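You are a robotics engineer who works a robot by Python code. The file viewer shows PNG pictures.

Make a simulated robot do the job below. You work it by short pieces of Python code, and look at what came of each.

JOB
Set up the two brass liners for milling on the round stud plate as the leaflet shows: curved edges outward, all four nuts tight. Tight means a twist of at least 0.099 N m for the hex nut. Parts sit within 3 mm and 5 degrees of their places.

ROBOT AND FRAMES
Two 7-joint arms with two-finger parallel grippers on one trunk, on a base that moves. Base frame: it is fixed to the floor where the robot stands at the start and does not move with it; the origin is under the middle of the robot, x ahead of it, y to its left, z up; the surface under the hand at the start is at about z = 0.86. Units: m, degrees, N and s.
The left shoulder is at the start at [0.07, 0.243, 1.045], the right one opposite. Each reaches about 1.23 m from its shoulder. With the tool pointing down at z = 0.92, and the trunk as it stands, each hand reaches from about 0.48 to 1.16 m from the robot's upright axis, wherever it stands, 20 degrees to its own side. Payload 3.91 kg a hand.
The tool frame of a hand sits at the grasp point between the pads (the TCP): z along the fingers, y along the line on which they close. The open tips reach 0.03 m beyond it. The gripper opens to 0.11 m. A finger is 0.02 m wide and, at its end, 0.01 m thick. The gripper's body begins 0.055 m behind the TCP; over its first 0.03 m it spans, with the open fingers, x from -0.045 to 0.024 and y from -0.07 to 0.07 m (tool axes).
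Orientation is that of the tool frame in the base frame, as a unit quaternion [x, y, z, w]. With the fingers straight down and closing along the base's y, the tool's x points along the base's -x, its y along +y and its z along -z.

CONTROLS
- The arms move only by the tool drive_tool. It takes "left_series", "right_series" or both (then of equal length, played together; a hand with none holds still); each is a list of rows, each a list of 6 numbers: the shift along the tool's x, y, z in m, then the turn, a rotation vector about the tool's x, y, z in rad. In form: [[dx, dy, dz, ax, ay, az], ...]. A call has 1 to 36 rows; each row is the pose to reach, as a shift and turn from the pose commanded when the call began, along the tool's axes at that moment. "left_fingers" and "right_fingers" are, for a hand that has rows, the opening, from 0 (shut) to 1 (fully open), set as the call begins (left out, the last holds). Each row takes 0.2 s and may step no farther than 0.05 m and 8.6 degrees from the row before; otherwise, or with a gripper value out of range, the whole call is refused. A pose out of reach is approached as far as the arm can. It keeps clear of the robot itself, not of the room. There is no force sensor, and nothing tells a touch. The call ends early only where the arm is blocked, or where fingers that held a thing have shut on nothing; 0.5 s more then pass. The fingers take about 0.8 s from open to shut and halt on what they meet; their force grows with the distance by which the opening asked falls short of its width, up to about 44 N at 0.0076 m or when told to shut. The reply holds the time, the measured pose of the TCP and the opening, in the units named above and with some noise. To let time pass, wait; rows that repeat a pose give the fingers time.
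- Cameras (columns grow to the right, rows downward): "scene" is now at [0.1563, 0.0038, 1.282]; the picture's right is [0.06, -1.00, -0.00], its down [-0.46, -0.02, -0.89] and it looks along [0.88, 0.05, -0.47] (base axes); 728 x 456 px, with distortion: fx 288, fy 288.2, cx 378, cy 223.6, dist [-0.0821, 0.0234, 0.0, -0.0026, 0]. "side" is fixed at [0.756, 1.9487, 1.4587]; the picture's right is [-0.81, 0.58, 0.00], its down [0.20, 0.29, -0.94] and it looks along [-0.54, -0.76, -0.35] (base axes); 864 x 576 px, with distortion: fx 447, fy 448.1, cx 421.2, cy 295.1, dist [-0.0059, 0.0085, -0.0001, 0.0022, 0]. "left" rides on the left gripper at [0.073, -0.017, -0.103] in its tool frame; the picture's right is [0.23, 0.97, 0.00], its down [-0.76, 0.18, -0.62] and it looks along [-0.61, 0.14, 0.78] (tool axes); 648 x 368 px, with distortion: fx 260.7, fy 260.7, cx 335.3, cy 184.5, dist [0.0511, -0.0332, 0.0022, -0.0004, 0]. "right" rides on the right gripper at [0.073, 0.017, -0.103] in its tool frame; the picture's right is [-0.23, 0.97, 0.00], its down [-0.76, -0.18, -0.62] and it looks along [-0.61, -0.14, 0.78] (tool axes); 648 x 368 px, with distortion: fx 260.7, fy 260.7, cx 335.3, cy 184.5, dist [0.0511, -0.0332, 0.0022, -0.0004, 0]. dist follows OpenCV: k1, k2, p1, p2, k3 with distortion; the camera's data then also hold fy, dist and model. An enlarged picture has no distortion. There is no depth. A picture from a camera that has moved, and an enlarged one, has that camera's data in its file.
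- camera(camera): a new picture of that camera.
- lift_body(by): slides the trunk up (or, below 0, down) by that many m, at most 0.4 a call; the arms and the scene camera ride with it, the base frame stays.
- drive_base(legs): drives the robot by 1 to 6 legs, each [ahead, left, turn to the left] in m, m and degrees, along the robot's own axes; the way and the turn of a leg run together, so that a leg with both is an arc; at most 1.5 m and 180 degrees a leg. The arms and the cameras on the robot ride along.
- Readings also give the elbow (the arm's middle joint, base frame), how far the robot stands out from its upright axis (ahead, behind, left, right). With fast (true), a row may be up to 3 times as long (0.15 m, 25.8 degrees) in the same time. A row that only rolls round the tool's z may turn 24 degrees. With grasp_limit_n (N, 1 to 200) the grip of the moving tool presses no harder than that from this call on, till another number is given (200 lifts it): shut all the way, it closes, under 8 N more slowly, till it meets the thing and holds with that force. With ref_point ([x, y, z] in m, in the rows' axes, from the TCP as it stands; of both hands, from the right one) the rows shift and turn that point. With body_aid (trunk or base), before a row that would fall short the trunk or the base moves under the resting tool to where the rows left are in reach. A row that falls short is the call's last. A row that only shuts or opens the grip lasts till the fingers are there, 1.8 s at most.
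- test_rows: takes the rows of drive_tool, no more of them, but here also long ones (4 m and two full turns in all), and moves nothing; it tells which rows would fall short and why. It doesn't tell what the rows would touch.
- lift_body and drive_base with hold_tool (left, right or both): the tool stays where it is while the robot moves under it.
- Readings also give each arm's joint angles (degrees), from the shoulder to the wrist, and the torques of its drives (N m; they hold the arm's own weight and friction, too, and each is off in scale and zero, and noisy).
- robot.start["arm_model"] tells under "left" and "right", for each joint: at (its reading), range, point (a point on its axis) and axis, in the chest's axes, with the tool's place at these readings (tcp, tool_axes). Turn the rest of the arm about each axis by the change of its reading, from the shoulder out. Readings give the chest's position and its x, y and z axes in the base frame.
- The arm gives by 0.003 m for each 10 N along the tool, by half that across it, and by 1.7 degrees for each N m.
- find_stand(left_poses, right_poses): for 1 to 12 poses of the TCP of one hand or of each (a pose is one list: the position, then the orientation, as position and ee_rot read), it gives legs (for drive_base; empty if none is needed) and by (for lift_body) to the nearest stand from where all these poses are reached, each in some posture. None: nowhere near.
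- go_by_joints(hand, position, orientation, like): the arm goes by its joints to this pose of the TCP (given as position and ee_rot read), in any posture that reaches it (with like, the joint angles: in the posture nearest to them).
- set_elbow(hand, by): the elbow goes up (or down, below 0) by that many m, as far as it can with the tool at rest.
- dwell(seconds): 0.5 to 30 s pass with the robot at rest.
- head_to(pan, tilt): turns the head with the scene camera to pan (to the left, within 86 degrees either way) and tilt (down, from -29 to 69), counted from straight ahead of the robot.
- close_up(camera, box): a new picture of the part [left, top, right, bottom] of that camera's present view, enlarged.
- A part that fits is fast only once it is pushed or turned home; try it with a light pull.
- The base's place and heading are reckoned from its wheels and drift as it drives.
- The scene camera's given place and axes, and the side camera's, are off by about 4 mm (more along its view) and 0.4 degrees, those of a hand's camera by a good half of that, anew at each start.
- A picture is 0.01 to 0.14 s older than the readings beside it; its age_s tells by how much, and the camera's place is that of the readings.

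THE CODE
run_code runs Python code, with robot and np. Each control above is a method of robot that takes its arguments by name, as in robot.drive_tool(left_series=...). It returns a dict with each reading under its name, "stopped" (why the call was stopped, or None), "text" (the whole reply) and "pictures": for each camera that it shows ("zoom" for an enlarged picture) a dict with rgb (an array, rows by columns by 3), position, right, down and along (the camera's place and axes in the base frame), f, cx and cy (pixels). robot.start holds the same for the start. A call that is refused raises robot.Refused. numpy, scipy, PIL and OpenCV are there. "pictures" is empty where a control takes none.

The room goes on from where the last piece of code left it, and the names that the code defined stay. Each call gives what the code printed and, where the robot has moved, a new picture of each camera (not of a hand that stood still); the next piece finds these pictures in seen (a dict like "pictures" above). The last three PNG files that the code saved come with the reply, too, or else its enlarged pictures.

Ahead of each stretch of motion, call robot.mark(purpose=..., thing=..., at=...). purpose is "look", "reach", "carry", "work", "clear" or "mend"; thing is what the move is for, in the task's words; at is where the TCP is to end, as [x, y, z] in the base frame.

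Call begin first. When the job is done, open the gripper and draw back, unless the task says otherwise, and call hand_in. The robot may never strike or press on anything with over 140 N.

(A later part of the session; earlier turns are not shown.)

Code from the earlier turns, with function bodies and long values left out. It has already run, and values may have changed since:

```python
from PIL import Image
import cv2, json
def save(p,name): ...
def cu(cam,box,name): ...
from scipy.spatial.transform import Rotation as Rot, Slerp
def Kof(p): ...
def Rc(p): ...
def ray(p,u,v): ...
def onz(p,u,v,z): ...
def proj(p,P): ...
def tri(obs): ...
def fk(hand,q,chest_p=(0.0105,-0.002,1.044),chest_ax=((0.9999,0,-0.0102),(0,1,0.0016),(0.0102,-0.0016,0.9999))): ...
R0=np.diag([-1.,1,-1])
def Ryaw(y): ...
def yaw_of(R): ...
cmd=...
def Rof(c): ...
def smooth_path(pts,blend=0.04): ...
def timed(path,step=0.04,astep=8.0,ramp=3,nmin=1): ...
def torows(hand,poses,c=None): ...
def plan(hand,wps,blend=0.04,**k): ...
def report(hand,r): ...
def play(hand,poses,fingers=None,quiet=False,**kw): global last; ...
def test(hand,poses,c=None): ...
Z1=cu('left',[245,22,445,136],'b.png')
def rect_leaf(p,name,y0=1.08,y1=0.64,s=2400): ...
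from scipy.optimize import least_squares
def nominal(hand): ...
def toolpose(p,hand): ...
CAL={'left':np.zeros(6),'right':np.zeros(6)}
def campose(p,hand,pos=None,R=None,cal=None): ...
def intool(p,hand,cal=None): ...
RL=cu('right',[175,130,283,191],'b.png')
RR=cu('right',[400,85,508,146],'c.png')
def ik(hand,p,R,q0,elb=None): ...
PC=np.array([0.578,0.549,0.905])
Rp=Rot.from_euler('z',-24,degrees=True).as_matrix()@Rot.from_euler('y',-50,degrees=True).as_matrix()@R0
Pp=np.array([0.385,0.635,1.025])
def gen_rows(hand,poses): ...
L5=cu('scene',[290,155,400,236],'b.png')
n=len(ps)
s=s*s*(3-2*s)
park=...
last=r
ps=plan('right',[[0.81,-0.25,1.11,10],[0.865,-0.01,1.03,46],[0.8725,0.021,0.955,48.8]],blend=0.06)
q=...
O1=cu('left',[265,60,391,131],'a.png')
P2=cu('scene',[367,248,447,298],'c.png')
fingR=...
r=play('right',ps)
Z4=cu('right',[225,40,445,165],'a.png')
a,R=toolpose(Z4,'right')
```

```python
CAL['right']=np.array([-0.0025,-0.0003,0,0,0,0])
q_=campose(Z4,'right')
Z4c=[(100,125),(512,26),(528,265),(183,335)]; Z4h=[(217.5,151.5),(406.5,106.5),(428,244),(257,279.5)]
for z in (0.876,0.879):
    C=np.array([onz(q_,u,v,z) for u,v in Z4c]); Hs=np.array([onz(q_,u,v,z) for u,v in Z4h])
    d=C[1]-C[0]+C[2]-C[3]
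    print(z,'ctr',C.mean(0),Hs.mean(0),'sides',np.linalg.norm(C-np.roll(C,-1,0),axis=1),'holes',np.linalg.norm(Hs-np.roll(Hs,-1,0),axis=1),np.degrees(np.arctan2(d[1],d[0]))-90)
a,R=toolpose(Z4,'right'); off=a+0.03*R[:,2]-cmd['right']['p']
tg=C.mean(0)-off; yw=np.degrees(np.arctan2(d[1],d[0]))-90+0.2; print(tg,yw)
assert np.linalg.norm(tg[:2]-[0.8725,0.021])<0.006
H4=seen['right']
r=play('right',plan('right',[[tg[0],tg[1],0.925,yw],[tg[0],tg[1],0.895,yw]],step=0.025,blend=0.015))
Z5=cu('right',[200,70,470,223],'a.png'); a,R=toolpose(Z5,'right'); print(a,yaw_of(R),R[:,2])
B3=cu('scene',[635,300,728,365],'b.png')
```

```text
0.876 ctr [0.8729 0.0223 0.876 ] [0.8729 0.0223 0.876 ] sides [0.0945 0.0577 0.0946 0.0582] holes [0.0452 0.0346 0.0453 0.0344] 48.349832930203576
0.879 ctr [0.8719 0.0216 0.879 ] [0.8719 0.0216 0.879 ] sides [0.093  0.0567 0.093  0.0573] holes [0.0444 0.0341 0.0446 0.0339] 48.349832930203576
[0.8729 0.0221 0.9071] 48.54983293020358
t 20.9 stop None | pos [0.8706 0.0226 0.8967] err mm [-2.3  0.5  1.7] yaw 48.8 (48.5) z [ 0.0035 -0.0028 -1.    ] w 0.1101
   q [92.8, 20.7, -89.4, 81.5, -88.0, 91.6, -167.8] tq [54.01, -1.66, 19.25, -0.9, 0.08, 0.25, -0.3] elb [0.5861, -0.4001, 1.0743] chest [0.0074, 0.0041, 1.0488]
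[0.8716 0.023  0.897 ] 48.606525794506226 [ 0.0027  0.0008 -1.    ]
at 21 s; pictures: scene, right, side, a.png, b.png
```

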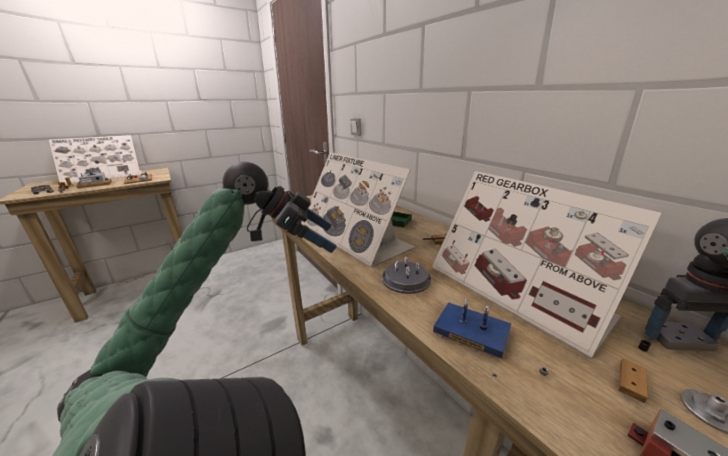

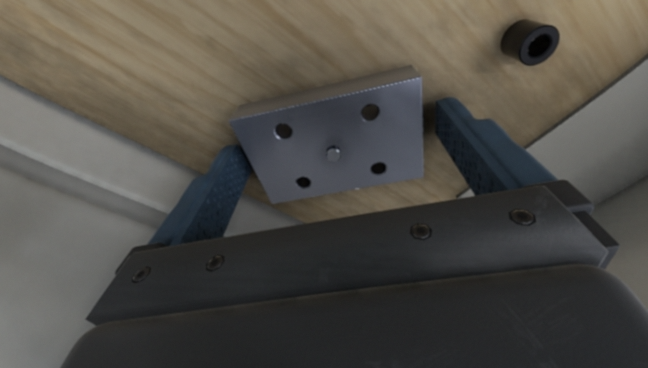

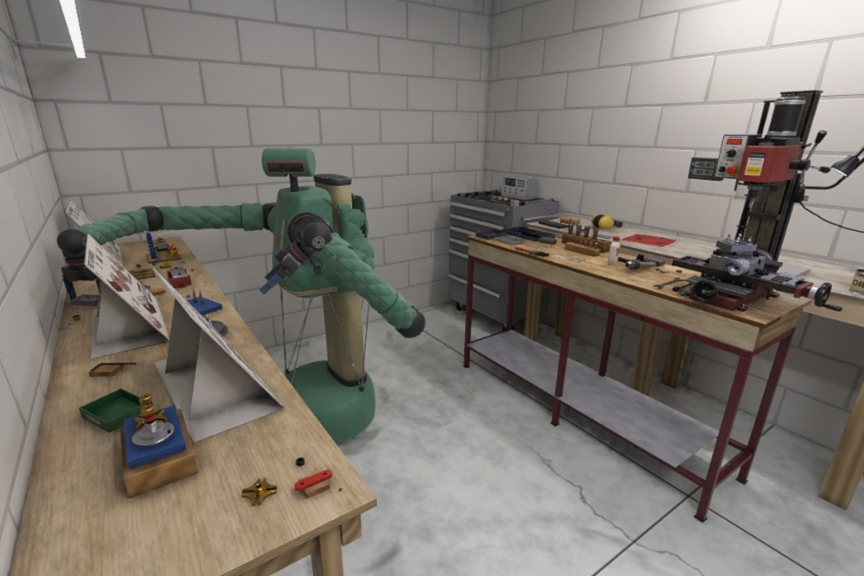

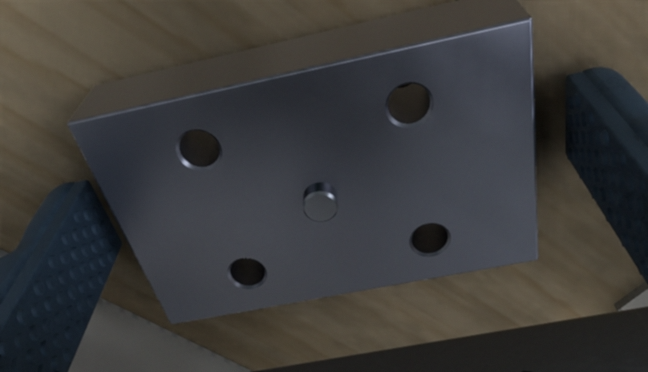

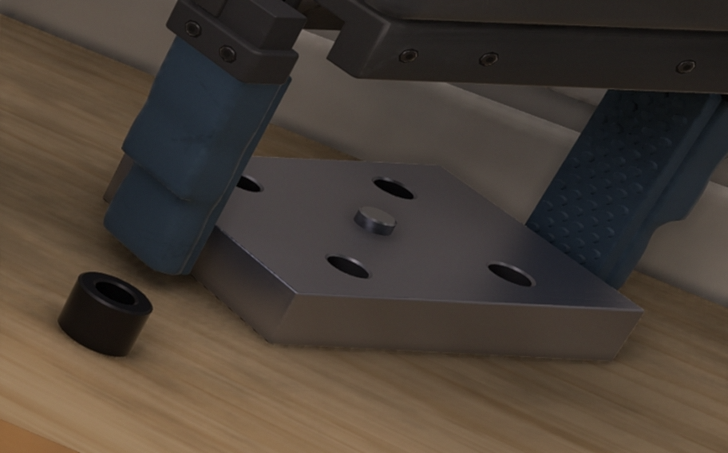

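```python
H5=seen['right']
Z5c=[(68,123),(531,19),(537,259),(170,322)]; Z5h=[(199,149),(409,103.5),(430,239),(247,273)]
qa,qb=campose(Z4,'right'),campose(Z5,'right'); a,R=toolpose(Z5,'right')
X=[]
for u,v in zip(Z4c+Z4h,Z5c+Z5h):
    x,e=tri([(qa,*u),(qb,*v)]); X.append(x); print(x,R.T@(x-a),e)
X=np.array(X); print(np.linalg.norm(X[0]-X[1]),np.linalg.norm(X[2]-X[3]),R.T@(X.mean(0)-a))
# block thickness from the near vertical edge
c=onz(qa,512,26,0.876)
for h in (0.014,0.015,0.016,0.017,0.018): print(h,proj(qa,c-[0,0,h]),(494,6), proj(qb,onz(qb,68,123,0.876)-[0,0,h]),(98,86))
```

```text
[ 0.8866 -0.0297  0.8815] [ 0.0297 -0.0461  0.0155] [array([2.9, 2.6]), array([-3.5, -2.6])]
[0.8182 0.0285 0.8887] [0.0312 0.0437 0.0081] [array([-1.2,  1.2]), array([ 1.5, -1.3])]
[0.8547 0.0708 0.8843] [-0.0247  0.0443  0.0127] [array([ 0.1, -0. ]), array([-0.1,  0. ])]
[0.9248 0.0122 0.8804] [-0.027  -0.047   0.0167] [array([1.7, 0.6]), array([-1.8, -0.5])]
[ 0.8753 -0.0057  0.8841] [ 0.0191 -0.0217  0.0129] [array([2.3, 1.1]), array([-2.6, -1.1])]
[0.842  0.0212 0.889 ] [0.021  0.021  0.0079] [array([ 0.5, -0.1]), array([-0.6,  0.1])]
[0.8646 0.0469 0.8848] [-0.0133  0.0211  0.0122] [array([ 0.7, -0.2]), array([-0.7,  0.1])]
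[0.8974 0.0189 0.8837] [-0.0139 -0.0221  0.0134] [array([2.1, 0.4]), array([-2.2, -0.4])]
0.09009990623329943 0.09142131529701279 [ 0.0028 -0.0009  0.0124]
0.014 [[500.4971  12.5555]] (494, 6) [[87.601 96.271]] (98, 86)
0.015 [[499.7296  11.6584]] (494, 6) [[88.8874 94.5169]] (98, 86)
0.016 [[498.9688  10.7692]] (494, 6) [[90.1599 92.7816]] (98, 86)
0.017 [[498.2146   9.8877]] (494, 6) [[91.4188 91.0648]] (98, 86)
0.018 [[497.4669   9.0138]] (494, 6) [[92.6643 89.3664]] (98, 86)
at 21 s; pictures: none, as the robot has not moved
```

```python
def blockmodel(L=0.0945,W=0.058,a=0.0452,b=0.0346):
    return np.array([[W/2,-L/2,0],[W/2,L/2,0],[-W/2,L/2,0],[-W/2,-L/2,0],[b/2,-a/2,0],[b/2,a/2,0],[-b/2,a/2,0],[-b/2,-a/2,0]])
def pnp_tool(p,hand,M,uv,x0=(0,0,0.02,0,0,0)):
    q=intool(p,hand)
    f=lambda x:(proj(q,Rot.from_rotvec(x[3:]).apply(M)+x[:3])-np.array(uv)).ravel()
    s=least_squares(f,x0,x_scale=[1e-3]*3+[1e-2]*3); return s.x,np.sqrt(np.mean(s.fun**2))
for p,uv in [(Z4,Z4c+Z4h),(Z5,Z5c+Z5h)]:
    x,e=pnp_tool(p,'right',blockmodel(),uv); a,R=toolpose(p,'right'); print(x,e,'world',a+R@x[:3],'normal',R@Rot.from_rotvec(x[3:]).as_matrix()[:,2])
x,e=pnp_tool(Z1,'left',blockmodel(),[(124,29),(532,131),(451,352),(102,279),(227.5,112),(415,157.5),(374.5,293.5),(203,256.5)]); a,R=toolpose(Z1,'left'); print(x,e,a+R@x[:3],R@Rot.from_rotvec(x[3:]).as_matrix()[:,2])
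for p in (Z4,H4,Z5,H5,robot.camera(camera='right')['pictures']['right']): print(p['position'],p['along'],p['age_s'])
Z6=cu('right',[200,70,470,223],'a.png')
print(cv2.phaseCorrelate(Z5['rgb'][60:300,150:500].mean(2),Z6['rgb'][60:300,150:500].mean(2)))
```

```text
[-0.0022  0.0003  0.081   0.008   0.0043  0.0078] 0.29087830186527813 world [0.8729 0.0224 0.8759] normal [ 0.0066 -0.0074 -1.    ]
[-0.0018 -0.0011  0.0202 -0.0012  0.0063  0.0049] 0.43419058260816 world [0.8737 0.0237 0.8768] normal [-0.0024 -0.0031 -1.    ]
[ 0.0067  0.0017  0.1092 -0.0049  0.0042 -0.0096] 0.4851586569493202 [ 0.8301 -0.0613  0.878 ] [-0.0063  0.0089 -0.9999]
[ 0.81   -0.0232  1.0596] [ 0.5091  0.3619 -0.781 ] 0.114
[ 0.81   -0.0232  1.0596] [ 0.5091  0.3619 -0.781 ] 0.114
[ 0.8103 -0.0206  0.9998] [ 0.5084  0.3618 -0.7815] 0.118
[ 0.8103 -0.0206  0.9998] [ 0.5084  0.3618 -0.7815] 0.118
[ 0.8103 -0.0206  0.9998] [ 0.5084  0.3618 -0.7815] 0.118
((0.00451009702015881, -0.0061002199423541015), 1.0221953847120258)
at 21 s; pictures: a.png
```

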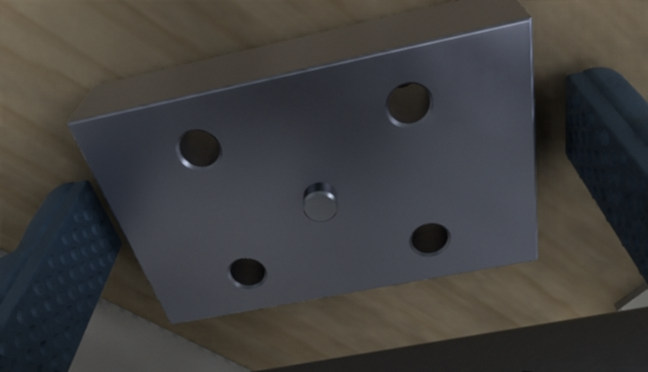

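```python
OA=cu('left',[270,18,400,92],'a.png'); OB=cu('left',[276,55,384,116],'b.png'); P3=cu('scene',[350,235,471,311],'c.png')
print(O1['position'],O1['along'],OA['position'],OA['along'])
def hold(hand,n=1): return np.array([np.r_[cmd[hand]['p'],cmd[hand]['yaw']]]*n)
r=play('right',hold('right'),fingers=0.0)
Z7=robot.close_up(camera='right',box=[200,60,480,219])['pictures']['zoom']
```

```text
[0.2618 0.6713 1.0372] [ 0.9613 -0.2724 -0.0408] [0.2621 0.6714 1.0371] [ 0.9611 -0.2729 -0.0409]
t 22.0 stop None | pos [0.8707 0.0229 0.8971] err mm [-2.2  0.8  2.1] yaw 48.8 (48.5) z [ 0.0008 -0.0018 -1.    ] w 0.0937
   q [92.8, 20.6, -89.4, 81.3, -87.9, 91.8, -167.9] tq [55.28, -0.89, 19.47, -0.86, -0.07, 0.15, -0.23] elb [0.5886, -0.3998, 1.0734] chest [0.0073, 0.0041, 1.0488]
at 22 s; pictures: scene, right, side, a.png, b.png, c.png
```

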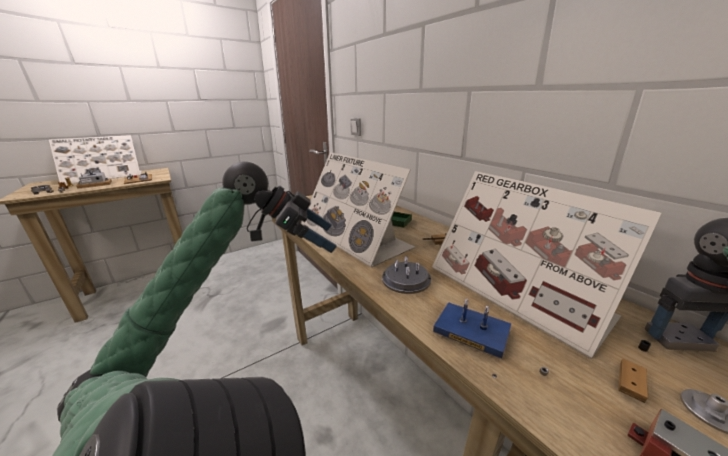

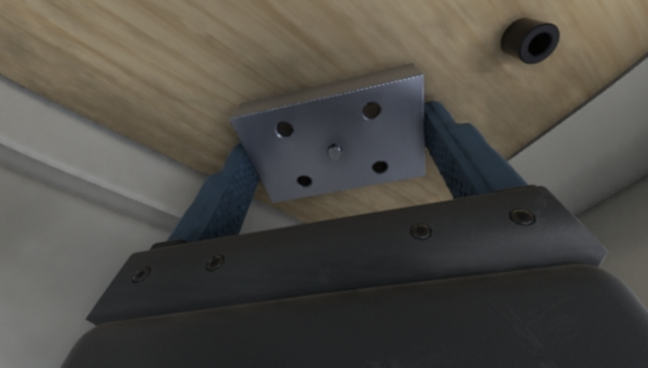

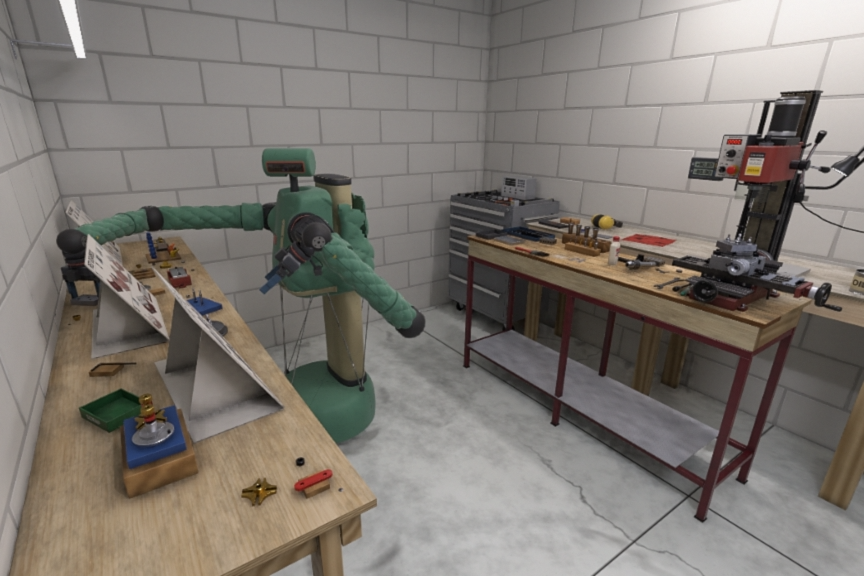

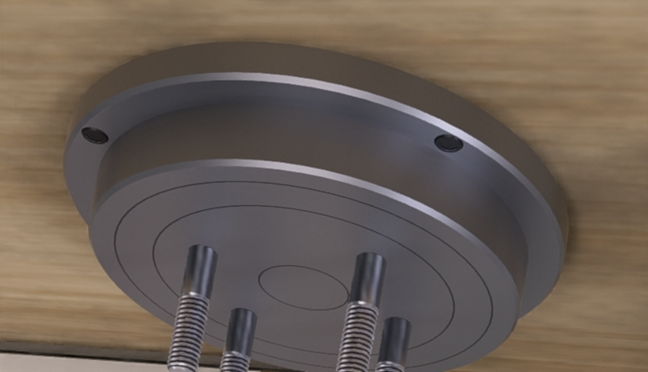

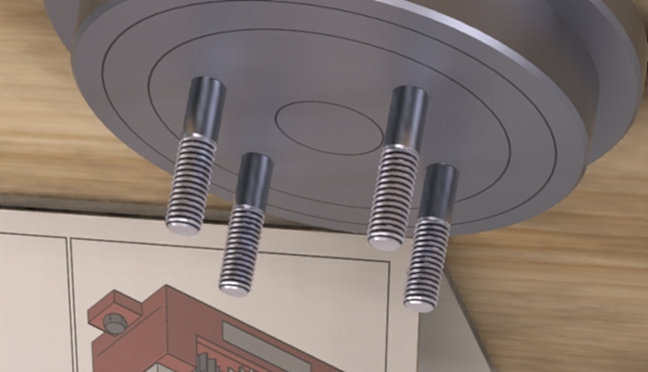

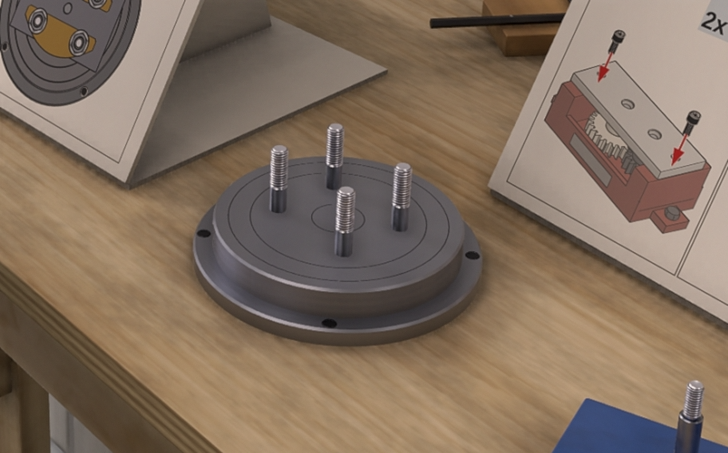

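```python
CAL['left']=np.array([-0.001,0.001,0.0015,0,0,0])
stO=dict(A=(182.5,228.5),B=(385,243.5),C=(419,306.5),D=(234,290)); stP=dict(A=(369,164.5),B=(267.5,102),C=(353,69.5),D=(456,129))
for k in 'ABCD': print(k,tri([(campose(OB,'left'),*stO[k]),(P2,*stP[k])]))
ps=plan('right',[[0.868,0.012,0.99,47],[0.64,0.0,1.04,28],[0.575,0.40,1.04,2],[0.578,0.549,1.012,-1.4]],blend=[0.05,0.13,0.08],step=0.04)
test('right',ps); print(len(ps))
```

```text
A (array([0.5627, 0.5285, 0.9159]), [array([0.3, 1.2]), array([-0.1,  0.7])])
B (array([0.5636, 0.573 , 0.9159]), [array([0.4, 1.9]), array([-0.1,  1.2])])
C (array([0.5975, 0.5723, 0.9158]), [array([0.2, 0.9]), array([0. , 0.5])])
D (array([0.5967, 0.5278, 0.9157]), [array([0.1, 0.6]), array([0. , 0.4])])
right hand would fall short: row 21, 22, 23 (row 21: the arm would meet the robot's body; short by 0.015 m and 0.0 degrees; no clear posture reaches the last pose from here; it does with the base 0.071 m ahead and 0.071 to the left; it does with the tool turned by [22.0, 21.0, 0.0] degrees about the base axes; with body_aid the robot looks for a place from which the rows are in reach)
23
at 22 s; pictures: scene, side
```

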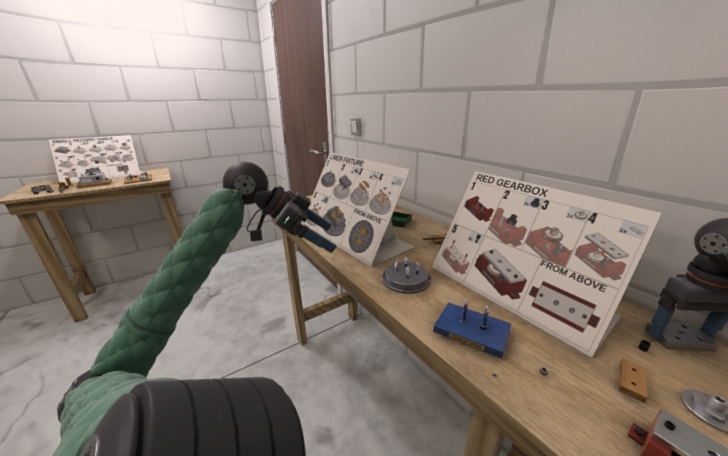

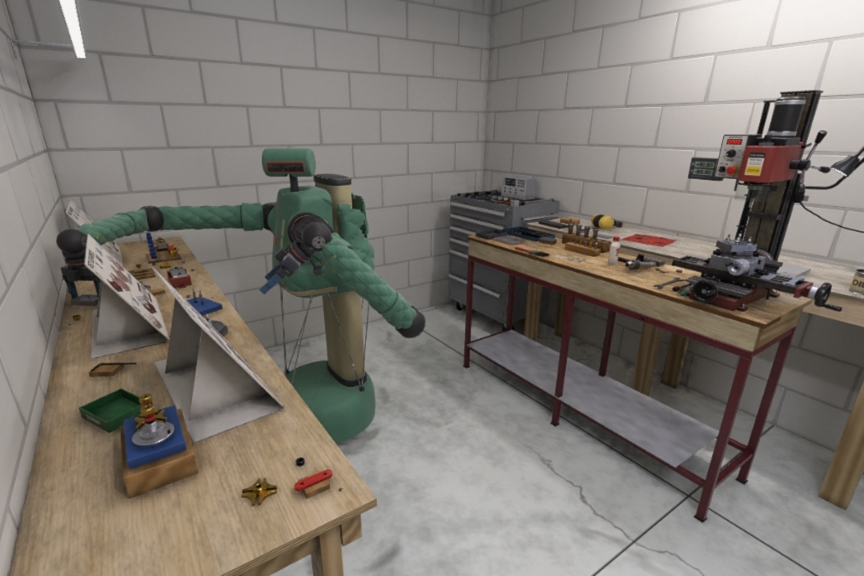

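```python
BASE=np.array([0.,0.,0.])
def ikb(hand,p,R,q0,base=None):
    b=BASE if base is None else base
    Rb=Rot.from_euler('z',b[2],degrees=True).as_matrix(); t=np.array([b[0],b[1],0])
    q,pts,e=ik(hand,Rb.T@(np.array(p)-t),Rb.T@R,np.array(q0,float)); return q,[Rb@x+t for x in pts],e
qr=np.array([96,40,-85,90,-85,100,-120.]); ql=np.array(last['left_joint angles'])
for b in [(0,0,0),(-0.045,0.046,12),(-0.04,0.08,8),(-0.03,0.10,5),(-0.05,0.13,0)]:
    print(b)
    for n,p,y in [('plate',(0.563,0.573,0.95),0),('n2',(0.495,-0.18,0.89),0),('n3',(0.505,-0.345,0.89),0),('n4',(0.625,-0.38,0.89),0),('liner',(0.78,-0.25,0.90),0)]:
        q,pts,e=ikb('right',p,Ryaw(y),qr,b); print('  ',n,np.round(q),pts[3],round(e,3))
    q,pts,e=ikb('left',Pp,Rp,ql,b); print('   left',np.round(q),pts[3],round(e,3))
```

```text
(0, 0, 0)
   plate [102. -23. -90.  70. -79.  83. -87.] [0.554  0.0021 1.1378] 5.027
   n2 [ 91.  56. -86. 141. -86.  93. -95.] [ 0.4106 -0.6727  1.0531] 0.0
   n3 [  92.   78.  -87.  139.  -86.   93. -119.] [ 0.2319 -0.7636  1.0515] 0.0
   n4 [  91.   72.  -87.  123.  -88.   93. -129.] [ 0.2841 -0.7454  1.0502] 0.0
   liner [  91.   50.  -86.  104.  -88.   94. -126.] [ 0.4581 -0.6316  1.053 ] 0.0
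   left [ 147.  129. -102.  132.  101.  -90.  -13.] [-0.0852  0.6838  0.7773] 0.0
(-0.045, 0.046, 12)
   plate [ 96. -12. -86.  70. -86.  94. -86.] [0.5619 0.0741 1.0981] 0.0
   n2 [  92.   78.  -87.  142.  -86.   93. -104.] [ 0.3375 -0.6544  1.0521] 0.0
   n3 [  94.   97.  -88.  137.  -86.   94. -129.] [ 0.1656 -0.7113  1.0442] 0.0
   n4 [  93.   89.  -88.  121.  -88.   94. -137.] [ 0.2374 -0.6952  1.0479] 0.0
   liner [  92.   67.  -87.  104.  -88.   94. -131.] [ 0.4226 -0.5985  1.0523] 0.0
   left [ 145.  107. -120.  132.   99.  -66.   -5.] [-0.1853  0.8012  0.9284] 0.0
(-0.04, 0.08, 8)
   plate [ 96. -13. -86.  73. -85.  94. -86.] [0.5636 0.0741 1.0992] 0.0
   n2 [  92.   77.  -87.  140.  -86.   93. -108.] [ 0.3021 -0.6411  1.052 ] 0.0
   n3 [  94.   95.  -88.  134.  -87.   94. -132.] [ 0.1416 -0.6876  1.0458] 0.0
   n4 [  92.   86.  -88.  118.  -88.   93. -140.] [ 0.2194 -0.6718  1.0488] 0.0
   liner [  92.   64.  -87.  102.  -89.   94. -135.] [ 0.4044 -0.5788  1.0524] 0.0
   left [ 147.  113. -118.  137.   97.  -72.   -1.] [-0.1523  0.823   0.8816] 0.0
(-0.03, 0.1, 5)
   plate [ 96. -14. -86.  76. -85.  94. -85.] [0.5676 0.074  1.1003] 0.0
   n2 [  92.   76.  -87.  140.  -86.   93. -111.] [ 0.2847 -0.6335  1.052 ] 0.0
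   n3 [  93.   93.  -88.  133.  -87.   94. -135.] [ 0.1294 -0.6743  1.0468] 0.0
   n4 [  92.   84.  -88.  117.  -88.   93. -142.] [ 0.2106 -0.6592  1.0492] 0.0
   liner [  92.   62.  -87.  101.  -89.   94. -136.] [ 0.3961 -0.569   1.0525] 0.0
   left [ 148.  118. -114.  140.   96.  -77.    1.] [-0.1245  0.8285  0.8459] 0.0
(-0.05, 0.13, 0)
   plate [ 97. -16. -86.  74. -85.  94. -89.] [0.5351 0.0747 1.1006] 0.0
   n2 [  92.   71.  -86.  135.  -86.   93. -116.] [ 0.2431 -0.6117  1.0513] 0.0
   n3 [  93.   86.  -88.  127.  -87.   93. -138.] [ 0.1089 -0.6496  1.0493] 0.0
   n4 [  92.   76.  -87.  111.  -88.   93. -146.] [ 0.1926 -0.6304  1.0497] 0.0
   liner [  92.   55.  -87.   94.  -89.   94. -141.] [ 0.3702 -0.5352  1.0532] 0.0
   left [ 148.  121. -111.  143.   94.  -80.    4.] [-0.0968  0.8506  0.8239] 0.0
at 22 s; pictures: none, as the robot has not moved
```

```python
robot.mark(purpose='carry',thing='grey block',at=[0.58,0.55,0.922])
ps=plan('right',[[0.869,0.013,0.985,47],[0.66,-0.03,1.045,22],[0.65,0.25,1.05,-4]],blend=[0.045,0.10],step=0.04)
r=play('right',ps)
assert not r['stopped'] and r['right_width']>0.09
Z8=cu('right',[200,60,480,219],'a.png')
print(cv2.phaseCorrelate(Z7['rgb'][100:300,180:480].mean(2),Z8['rgb'][100:300,180:480].mean(2)))
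r=robot.drive_base(legs=[[-0.044,0.103,7]],hold_tool='left'); last=r; print(r['text'])
```

```text
t 25.6 stop None | pos [0.6485 0.2501 1.0536] err mm [-1.5  0.1  3.6] yaw -4.0 (-4.0) z [-0.0021 -0.0019 -1.    ] w 0.0937
   q [105.8, 4.9, -86.1, 92.0, -74.3, 94.4, -87.6] tq [48.56, 3.52, 20.37, -4.73, -0.01, 0.2, -0.34] elb [0.593, -0.2516, 1.199] chest [0.0068, 0.0059, 1.0489]
((-0.007611556523727359, 0.23935525928446566), 0.5502827834308138)
time: 28.5
left_position: [0.3824, 0.6355, 1.0268]
left_ee_rot: [0.188, 0.887, -0.085, 0.413]
left_width: 0.1099
left_joint angles: [149.0, 112.7, -120.2, 139.0, 93.8, -71.9, 2.6]
left_joint torques: [7.91, -34.78, 16.6, -2.39, 0.28, -0.06, -0.12]
left_elbow: [-0.1498, 0.8458, 0.8862]
right_position: [0.5624, 0.4264, 1.0529]
right_ee_rot: [-0.027, 1.0, -0.002, -0.001]
right_width: 0.0937
right_joint angles: [105.7, 4.9, -86.1, 92.1, -74.3, 94.4, -87.6]
right_joint torques: [49.51, 2.55, 20.66, -5.16, 0.08, 0.23, -0.24]
right_elbow: [0.5665, -0.0766, 1.2016]
trunk travel left (down, up): [-0.495, 0.445]
robot x, y, heading: [-0.048, 0.1025, 7.0]
stands out: [0.711, 0.27, 0.848, 0.323]
chest position: [-0.0443, 0.1054, 1.05]
chest axes: [[0.9923, 0.1234, -0.0071], [-0.1235, 0.9923, -0.005], [0.0064, 0.0058, 1.0]]
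head pan, tilt: [52.0, 22.0]
at 28 s; pictures: scene, right, side, a.png
```

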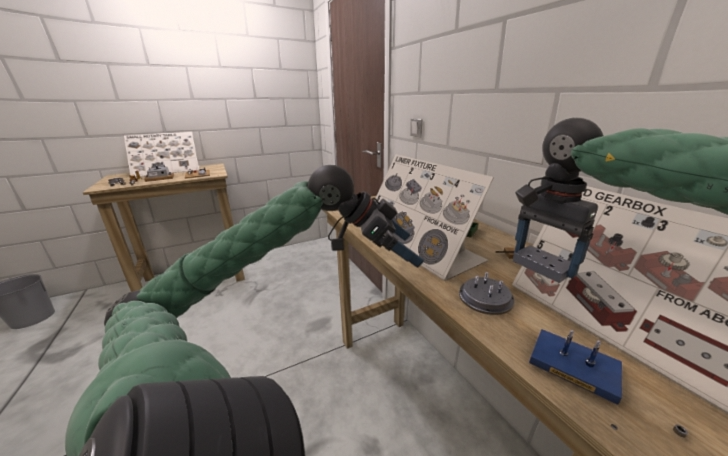

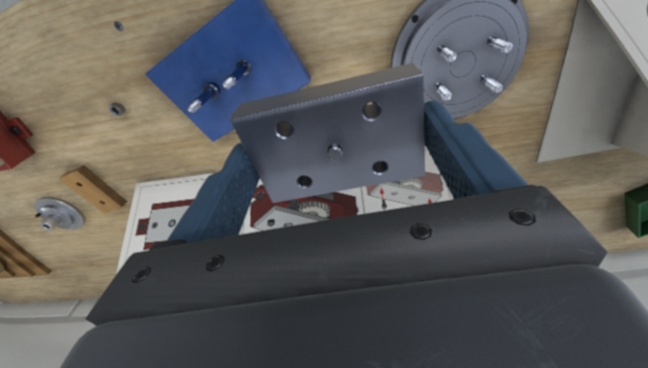

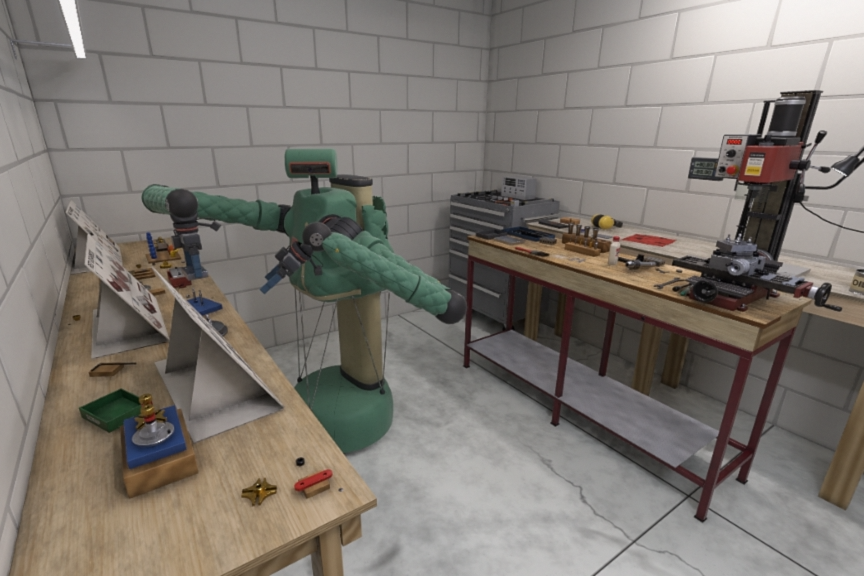

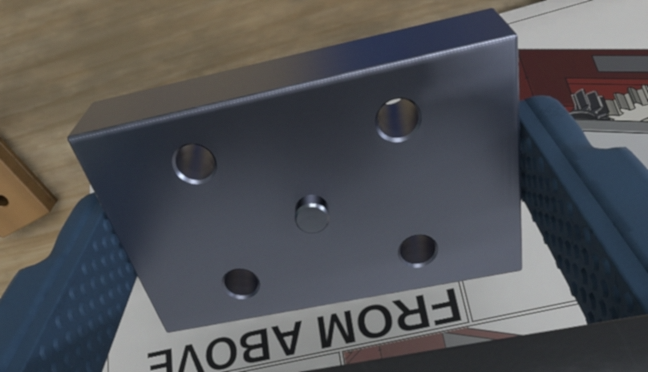

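```python
H9=seen['right']
robot.mark(purpose='look',thing='stud plate and loose parts',at=[0.5624,0.4264,1.053])
r=robot.head_to(pan=0,tilt=30); last=r; report('right',r)
Z9=cu('right',[400,25,545,107],'a.png'); 
for p in (H9,Z9):
    a,R=toolpose(p,'right'); print(a,yaw_of(R),R[:,2])
cmd['right']=dict(p=np.array([0.5624,0.4264,1.053]),yaw=3.0,T=np.eye(3))
S2=robot.camera(camera='scene')['pictures']['scene']; print(proj(S2,PC))
def cu_at(cam,P,w,name=None,ref=None):
    ref=ref or robot.camera(camera=cam)['pictures'][cam]
    hh,ww=ref['rgb'].shape[:2]; u,v=proj(campose(ref,cam) if cam in CAL else ref,P)[0]; h=w*hh/ww
    l=int(round(np.clip(u-w/2,0,ww-w))); t=int(round(np.clip(v-h/2,0,hh-h-1)))
    p=robot.close_up(camera=cam,box=[l,t,l+int(w),t+int(round(h))])['pictures']['zoom']; p['box']=[l,t,l+int(w),t+int(round(h))]
    if name: save(p,name)
    return p
P4=cu_at('scene',PC,121,'b.png',S2); OC=cu_at('left',[0.58,0.55,0.895],116,'c.png')
```

```text
t 30.1 stop None | pos [0.5622 0.4269 1.0529] err mm [-87.8 176.9   2.9] yaw 3.1 (-4.0) z [-0.0019 -0.0041 -1.    ] w 0.0937
   q [105.8, 4.8, -86.1, 92.1, -74.3, 94.4, -87.6] tq [49.12, 3.29, 20.53, -4.84, 0.1, 0.21, -0.32] elb [0.5665, -0.0766, 1.2016] chest [-0.0443, 0.1055, 1.0499]
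[0.5636 0.4281 1.0524] 3.063969285112498 [-0.0006 -0.0031 -1.    ]
[0.5635 0.4285 1.0523] 3.0574178774763716 [-0.0002 -0.0037 -1.    ]
[[219.1247 248.8944]]
at 30 s; pictures: scene, side, a.png, b.png, c.png
```

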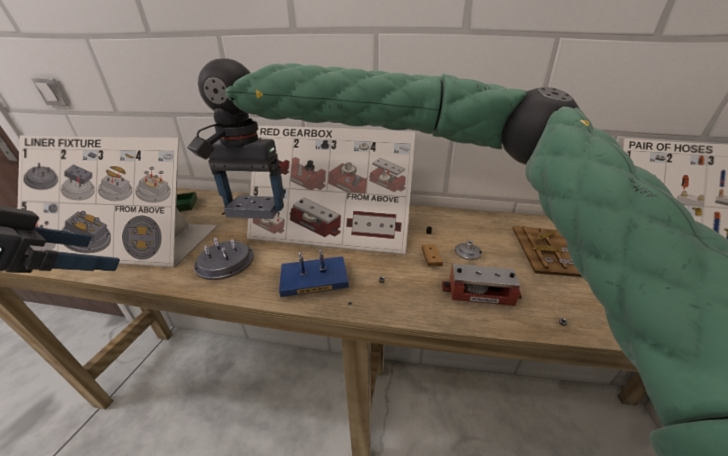

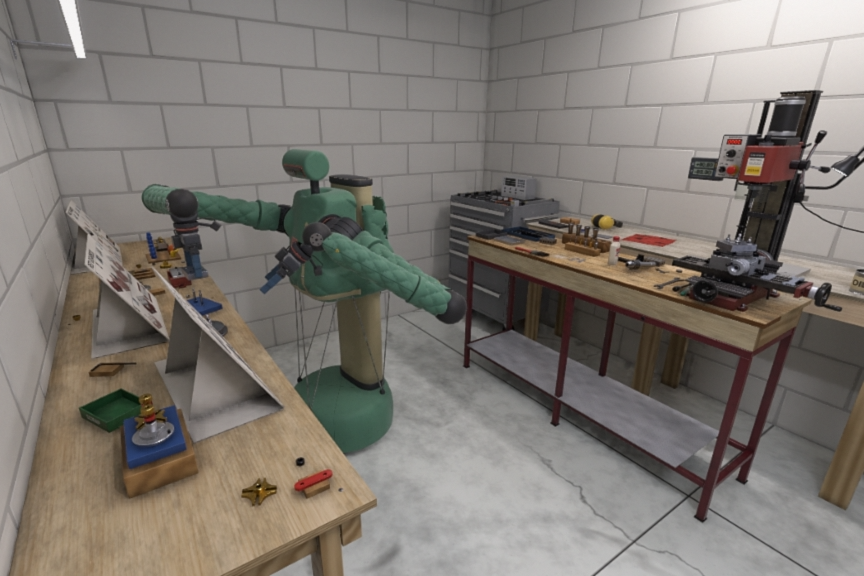

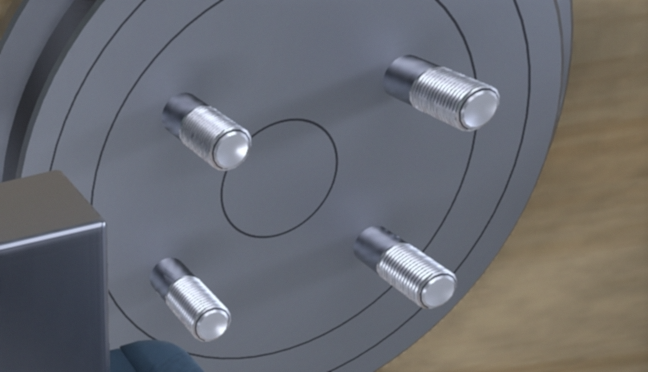

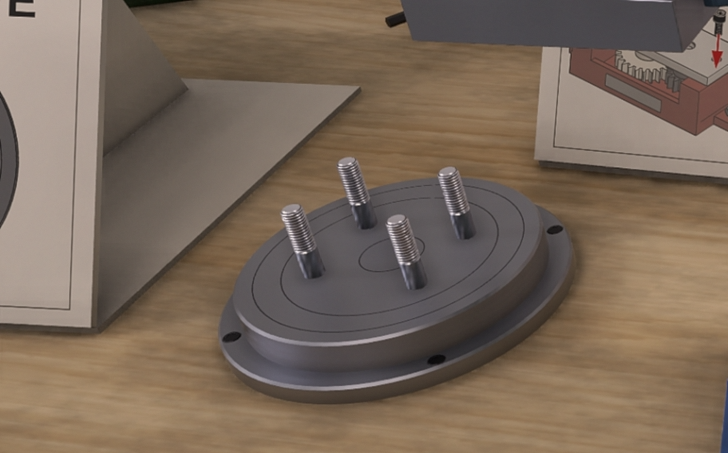

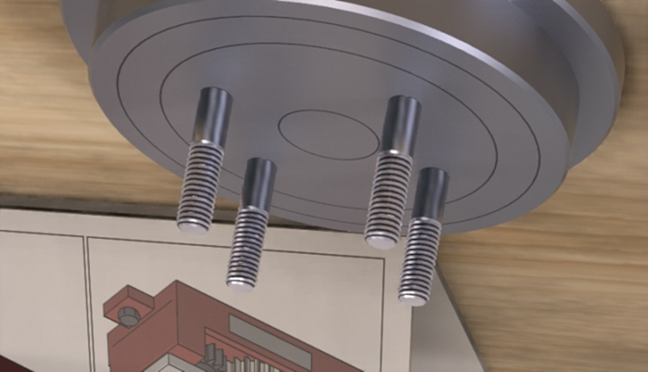

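```python
sa,sb=0.0452,0.0346
STUD=dict(A=np.array([-sb/2,-sa/2,0]),B=np.array([-sb/2,sa/2,0]),C=np.array([sb/2,sa/2,0]),D=np.array([sb/2,-sa/2,0]))
def Rz(d): return Rot.from_euler('z',d,degrees=True).as_matrix()
def fit4(q,M,uv,x0):
    f=lambda x:(proj(q,np.array(M)@Rz(x[3]).T+x[:3])-np.array(uv)).ravel()
    s=least_squares(f,x0,x_scale=[1e-3]*3+[1]); return s.x,round(float(np.sqrt(np.mean(s.fun**2))),2)
stZ9=dict(A=(232.5,150),B=(480,108),C=(437.5,291),D=(212.5,325.5))
stOC=dict(A=(193,227.5),B=(381,242.5),C=(412.5,301.5),D=(240.5,285.5))
stP4=dict(A=(396,218.5),B=(291.5,208.5),C=(347,160.5),D=(448,170.5))
SM=[STUD[k] for k in 'ABCD']
for q,s in [(campose(Z9,'right'),stZ9),(campose(OC,'left'),stOC),(P4,stP4)]:
    print(fit4(q,SM,[s[k] for k in 'ABCD'],[0.58,0.55,0.916,-1]))
for k in 'ABCD': print(k,tri([(campose(Z9,'right'),*stZ9[k]),(campose(OC,'left'),*stOC[k]),(P4,*stP4[k])]))
Z8c=[(68,137),(517,35),(522,270),(167,331)]; Z8h=[(194.5,163.5),(397.5,119.5),(418.5,250.5),(241,283.5)]
xb,e=pnp_tool(Z8,'right',blockmodel(),Z8c+Z8h); print(xb,e)
qt=intool(Z8,'right'); Mb=blockmodel()
for h in (0.016,0.018,0.02): print(h,proj(qt,Rot.from_rotvec(xb[3:]).apply(Mb[:2]+[0,0,h])+xb[:3]).ravel(),(95,102,493,10))
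def rectify(q,ctr,half,ppm=12,yaw=0,grid=0.005,gain=1.0,rgb=None):
    """view of the plane z=ctr[2]: picture right = -y, up = +x"""
    hx,hy=(half,half) if np.ndim(half)==0 else half
    nx,ny=int(2*hx*1e3*ppm),int(2*hy*1e3*ppm)
    vv,uu=np.mgrid[0:nx,0:ny]; L=np.c_[(nx/2-vv.ravel())/ppm*1e-3,(ny/2-uu.ravel())/ppm*1e-3,np.zeros(nx*ny)]
    c=(L@Rz(yaw).T+np.array(ctr)-q['position'])@Rc(q)
    m=np.c_[c[:,0]/c[:,2]*q['f']+q['cx'],c[:,1]/c[:,2]*q.get('fy',q['f'])+q['cy']].reshape(nx,ny,2).astype(np.float32)
    im=cv2.remap(q['rgb'] if rgb is None else rgb,m[...,0],m[...,1],cv2.INTER_CUBIC)
    return np.clip(im*gain,0,255).astype(np.uint8)
def circ(c,r,n=72):
    t=np.linspace(0,2*np.pi,n,endpoint=False); return np.array(c)+r*np.c_[np.cos(t),np.sin(t),0*t]
def overlay(q,curves,name=None,s=2,gain=1.0,flip=False,crop=None):
    im=cv2.resize(np.clip(q['rgb']*gain,0,255).astype(np.uint8),None,fx=s,fy=s,interpolation=cv2.INTER_CUBIC)
    cols=[(255,0,0),(0,255,0),(0,200,255),(255,255,0),(255,0,255)]
    for i,c in enumerate(curves):
        if isinstance(c,tuple): c,i=c
        for u,v in (proj(q,c)+0.5)*s-0.5:
            if abs(u)<1e4 and abs(v)<1e4: cv2.circle(im,(int(round(u*16)),int(round(v*16))),12,cols[i%5],-1,cv2.LINE_AA,4)
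    if crop is not None: im=im[max(0,int(crop[1]*s)):int(crop[3]*s),max(0,int(crop[0]*s)):int(crop[2]*s)]
    if flip: im=im[::-1,::-1].copy()
    if name: Image.fromarray(im).save(name)
    return im
x9,_=fit4(campose(Z9,'right'),SM,[stZ9[k] for k in 'ABCD'],[0.58,0.55,0.916,-1])
W=lambda P,x=x9: np.array(P)@Rz(x[3]).T+x[:3]
overlay(campose(Z9,'right'),[(W(circ(s,0.0032,24)),0) for s in SM]+[(W(circ(s-[0,0,0.032],0.004,24)),1) for s in SM]+[W(circ([0,0,-0.032],r)) for r in (0.0125,0.0415,0.0518)],'a.png');
```

```text
(array([ 0.5823,  0.5522,  0.909 , -1.0253]), 0.71)
(array([ 0.5844,  0.548 ,  0.9124, -1.4667]), 0.51)
(array([ 0.5918,  0.5558,  0.9113, -1.439 ]), 0.22)
A (array([0.5642, 0.5274, 0.9154]), [array([-2.8,  7.4]), array([0. , 9.6]), array([-2.5,  7.2])])
B (array([0.565 , 0.5717, 0.9154]), [array([-2.2,  9.5]), array([-2. ,  8.6]), array([-3.1,  7.2])])
C (array([0.5989, 0.5709, 0.9156]), [array([-0.9,  9.3]), array([-2.3,  6.9]), array([-2.8,  7.2])])
D (array([0.5981, 0.5266, 0.9153]), [array([-2.7,  7.7]), array([-0.5,  7.5]), array([-2.7,  6.9])])
[-0.0011 -0.0002  0.0201 -0.0081  0.0045  0.0009] 0.44390695521345597
0.016 [ 89.2772 108.2772 497.7959  12.6324] (95, 102, 493, 10)
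0.018 [ 91.7326 104.9659 495.6703  10.1052] (95, 102, 493, 10)
0.02 [ 94.1358 101.7248 493.5944   7.6372] (95, 102, 493, 10)
at 30 s; pictures: a.png
```

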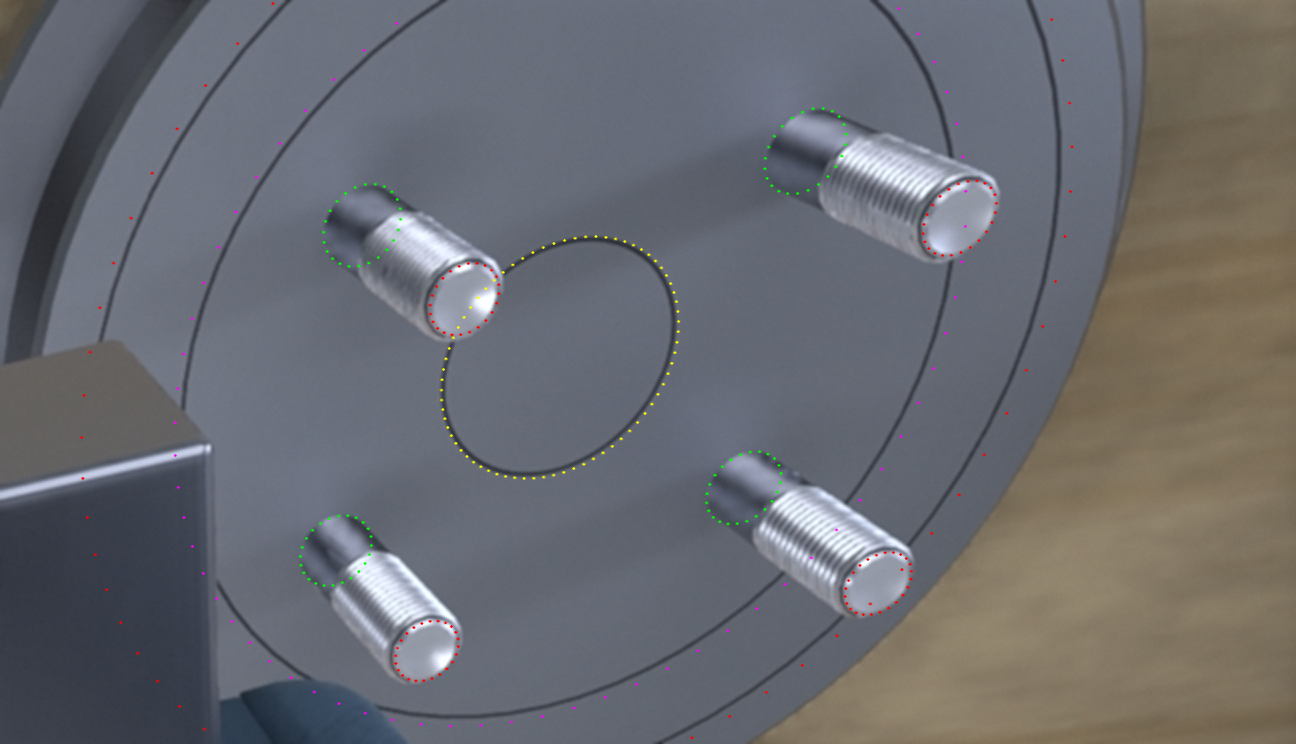

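```python
sa,sb=0.0445,0.0340
STUD=dict(A=np.array([-sb/2,-sa/2,0]),B=np.array([-sb/2,sa/2,0]),C=np.array([sb/2,sa/2,0]),D=np.array([sb/2,-sa/2,0])); SM=[STUD[k] for k in 'ABCD']
CAL['right']=np.array([-0.0031,-0.00045,0.0012,0,0,0])
Mb=blockmodel(0.093,0.057,sa,sb)
x9,e=fit4(campose(Z9,'right'),SM,[stZ9[k] for k in 'ABCD'],[0.58,0.55,0.916,-1]); print(x9,e)
xb,e=pnp_tool(Z8,'right',Mb,Z8c+Z8h); print(xb,e)
tg=x9[:3]-Ryaw(-1.2)@xb[:3]-[0.0005,0.001,0]; print(tg)
ps=plan('right',[[tg[0],tg[1],1.01,-1.2],[tg[0],tg[1],0.963,-1.2]],blend=0.03,step=0.03)
robot.mark(purpose='carry',thing='grey block',at=[float(tg[0]),float(tg[1]),0.921])
r=play('right',ps)
Z10=cu('right',[200,15,480,174],'a.png'); a,R=toolpose(Z10,'right'); print(a,yaw_of(R),R[:,2])
P5=cu_at('scene',PC,121,'b.png'); OD=cu_at('left',[0.58,0.55,0.905],160,'c.png')
```

```text
[ 0.5815  0.5503  0.9117 -1.0406] 0.73
[-0.0005 -0.0001  0.0193 -0.0084  0.003   0.0008] 0.4328256901878097
[0.5805 0.5494 0.931 ]
t 32.2 stop None | pos [0.5803 0.5512 0.9615] err mm [-0.2  1.8 -1.5] yaw -0.8 (-1.2) z [-0.004 -0.002 -1.   ] w 0.0937
   q [100.7, -8.0, -90.5, 76.7, -79.4, 90.0, -87.3] tq [50.8, 3.94, 20.51, -3.37, 0.18, 0.29, -0.23] elb [0.5523, 0.0412, 1.1499] chest [-0.0435, 0.1074, 1.0496]
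[0.5808 0.5512 0.9621] -0.9098069019506819 [-0.0006  0.0001 -1.    ]
at 32 s; pictures: scene, right, side, a.png, b.png, c.png
```

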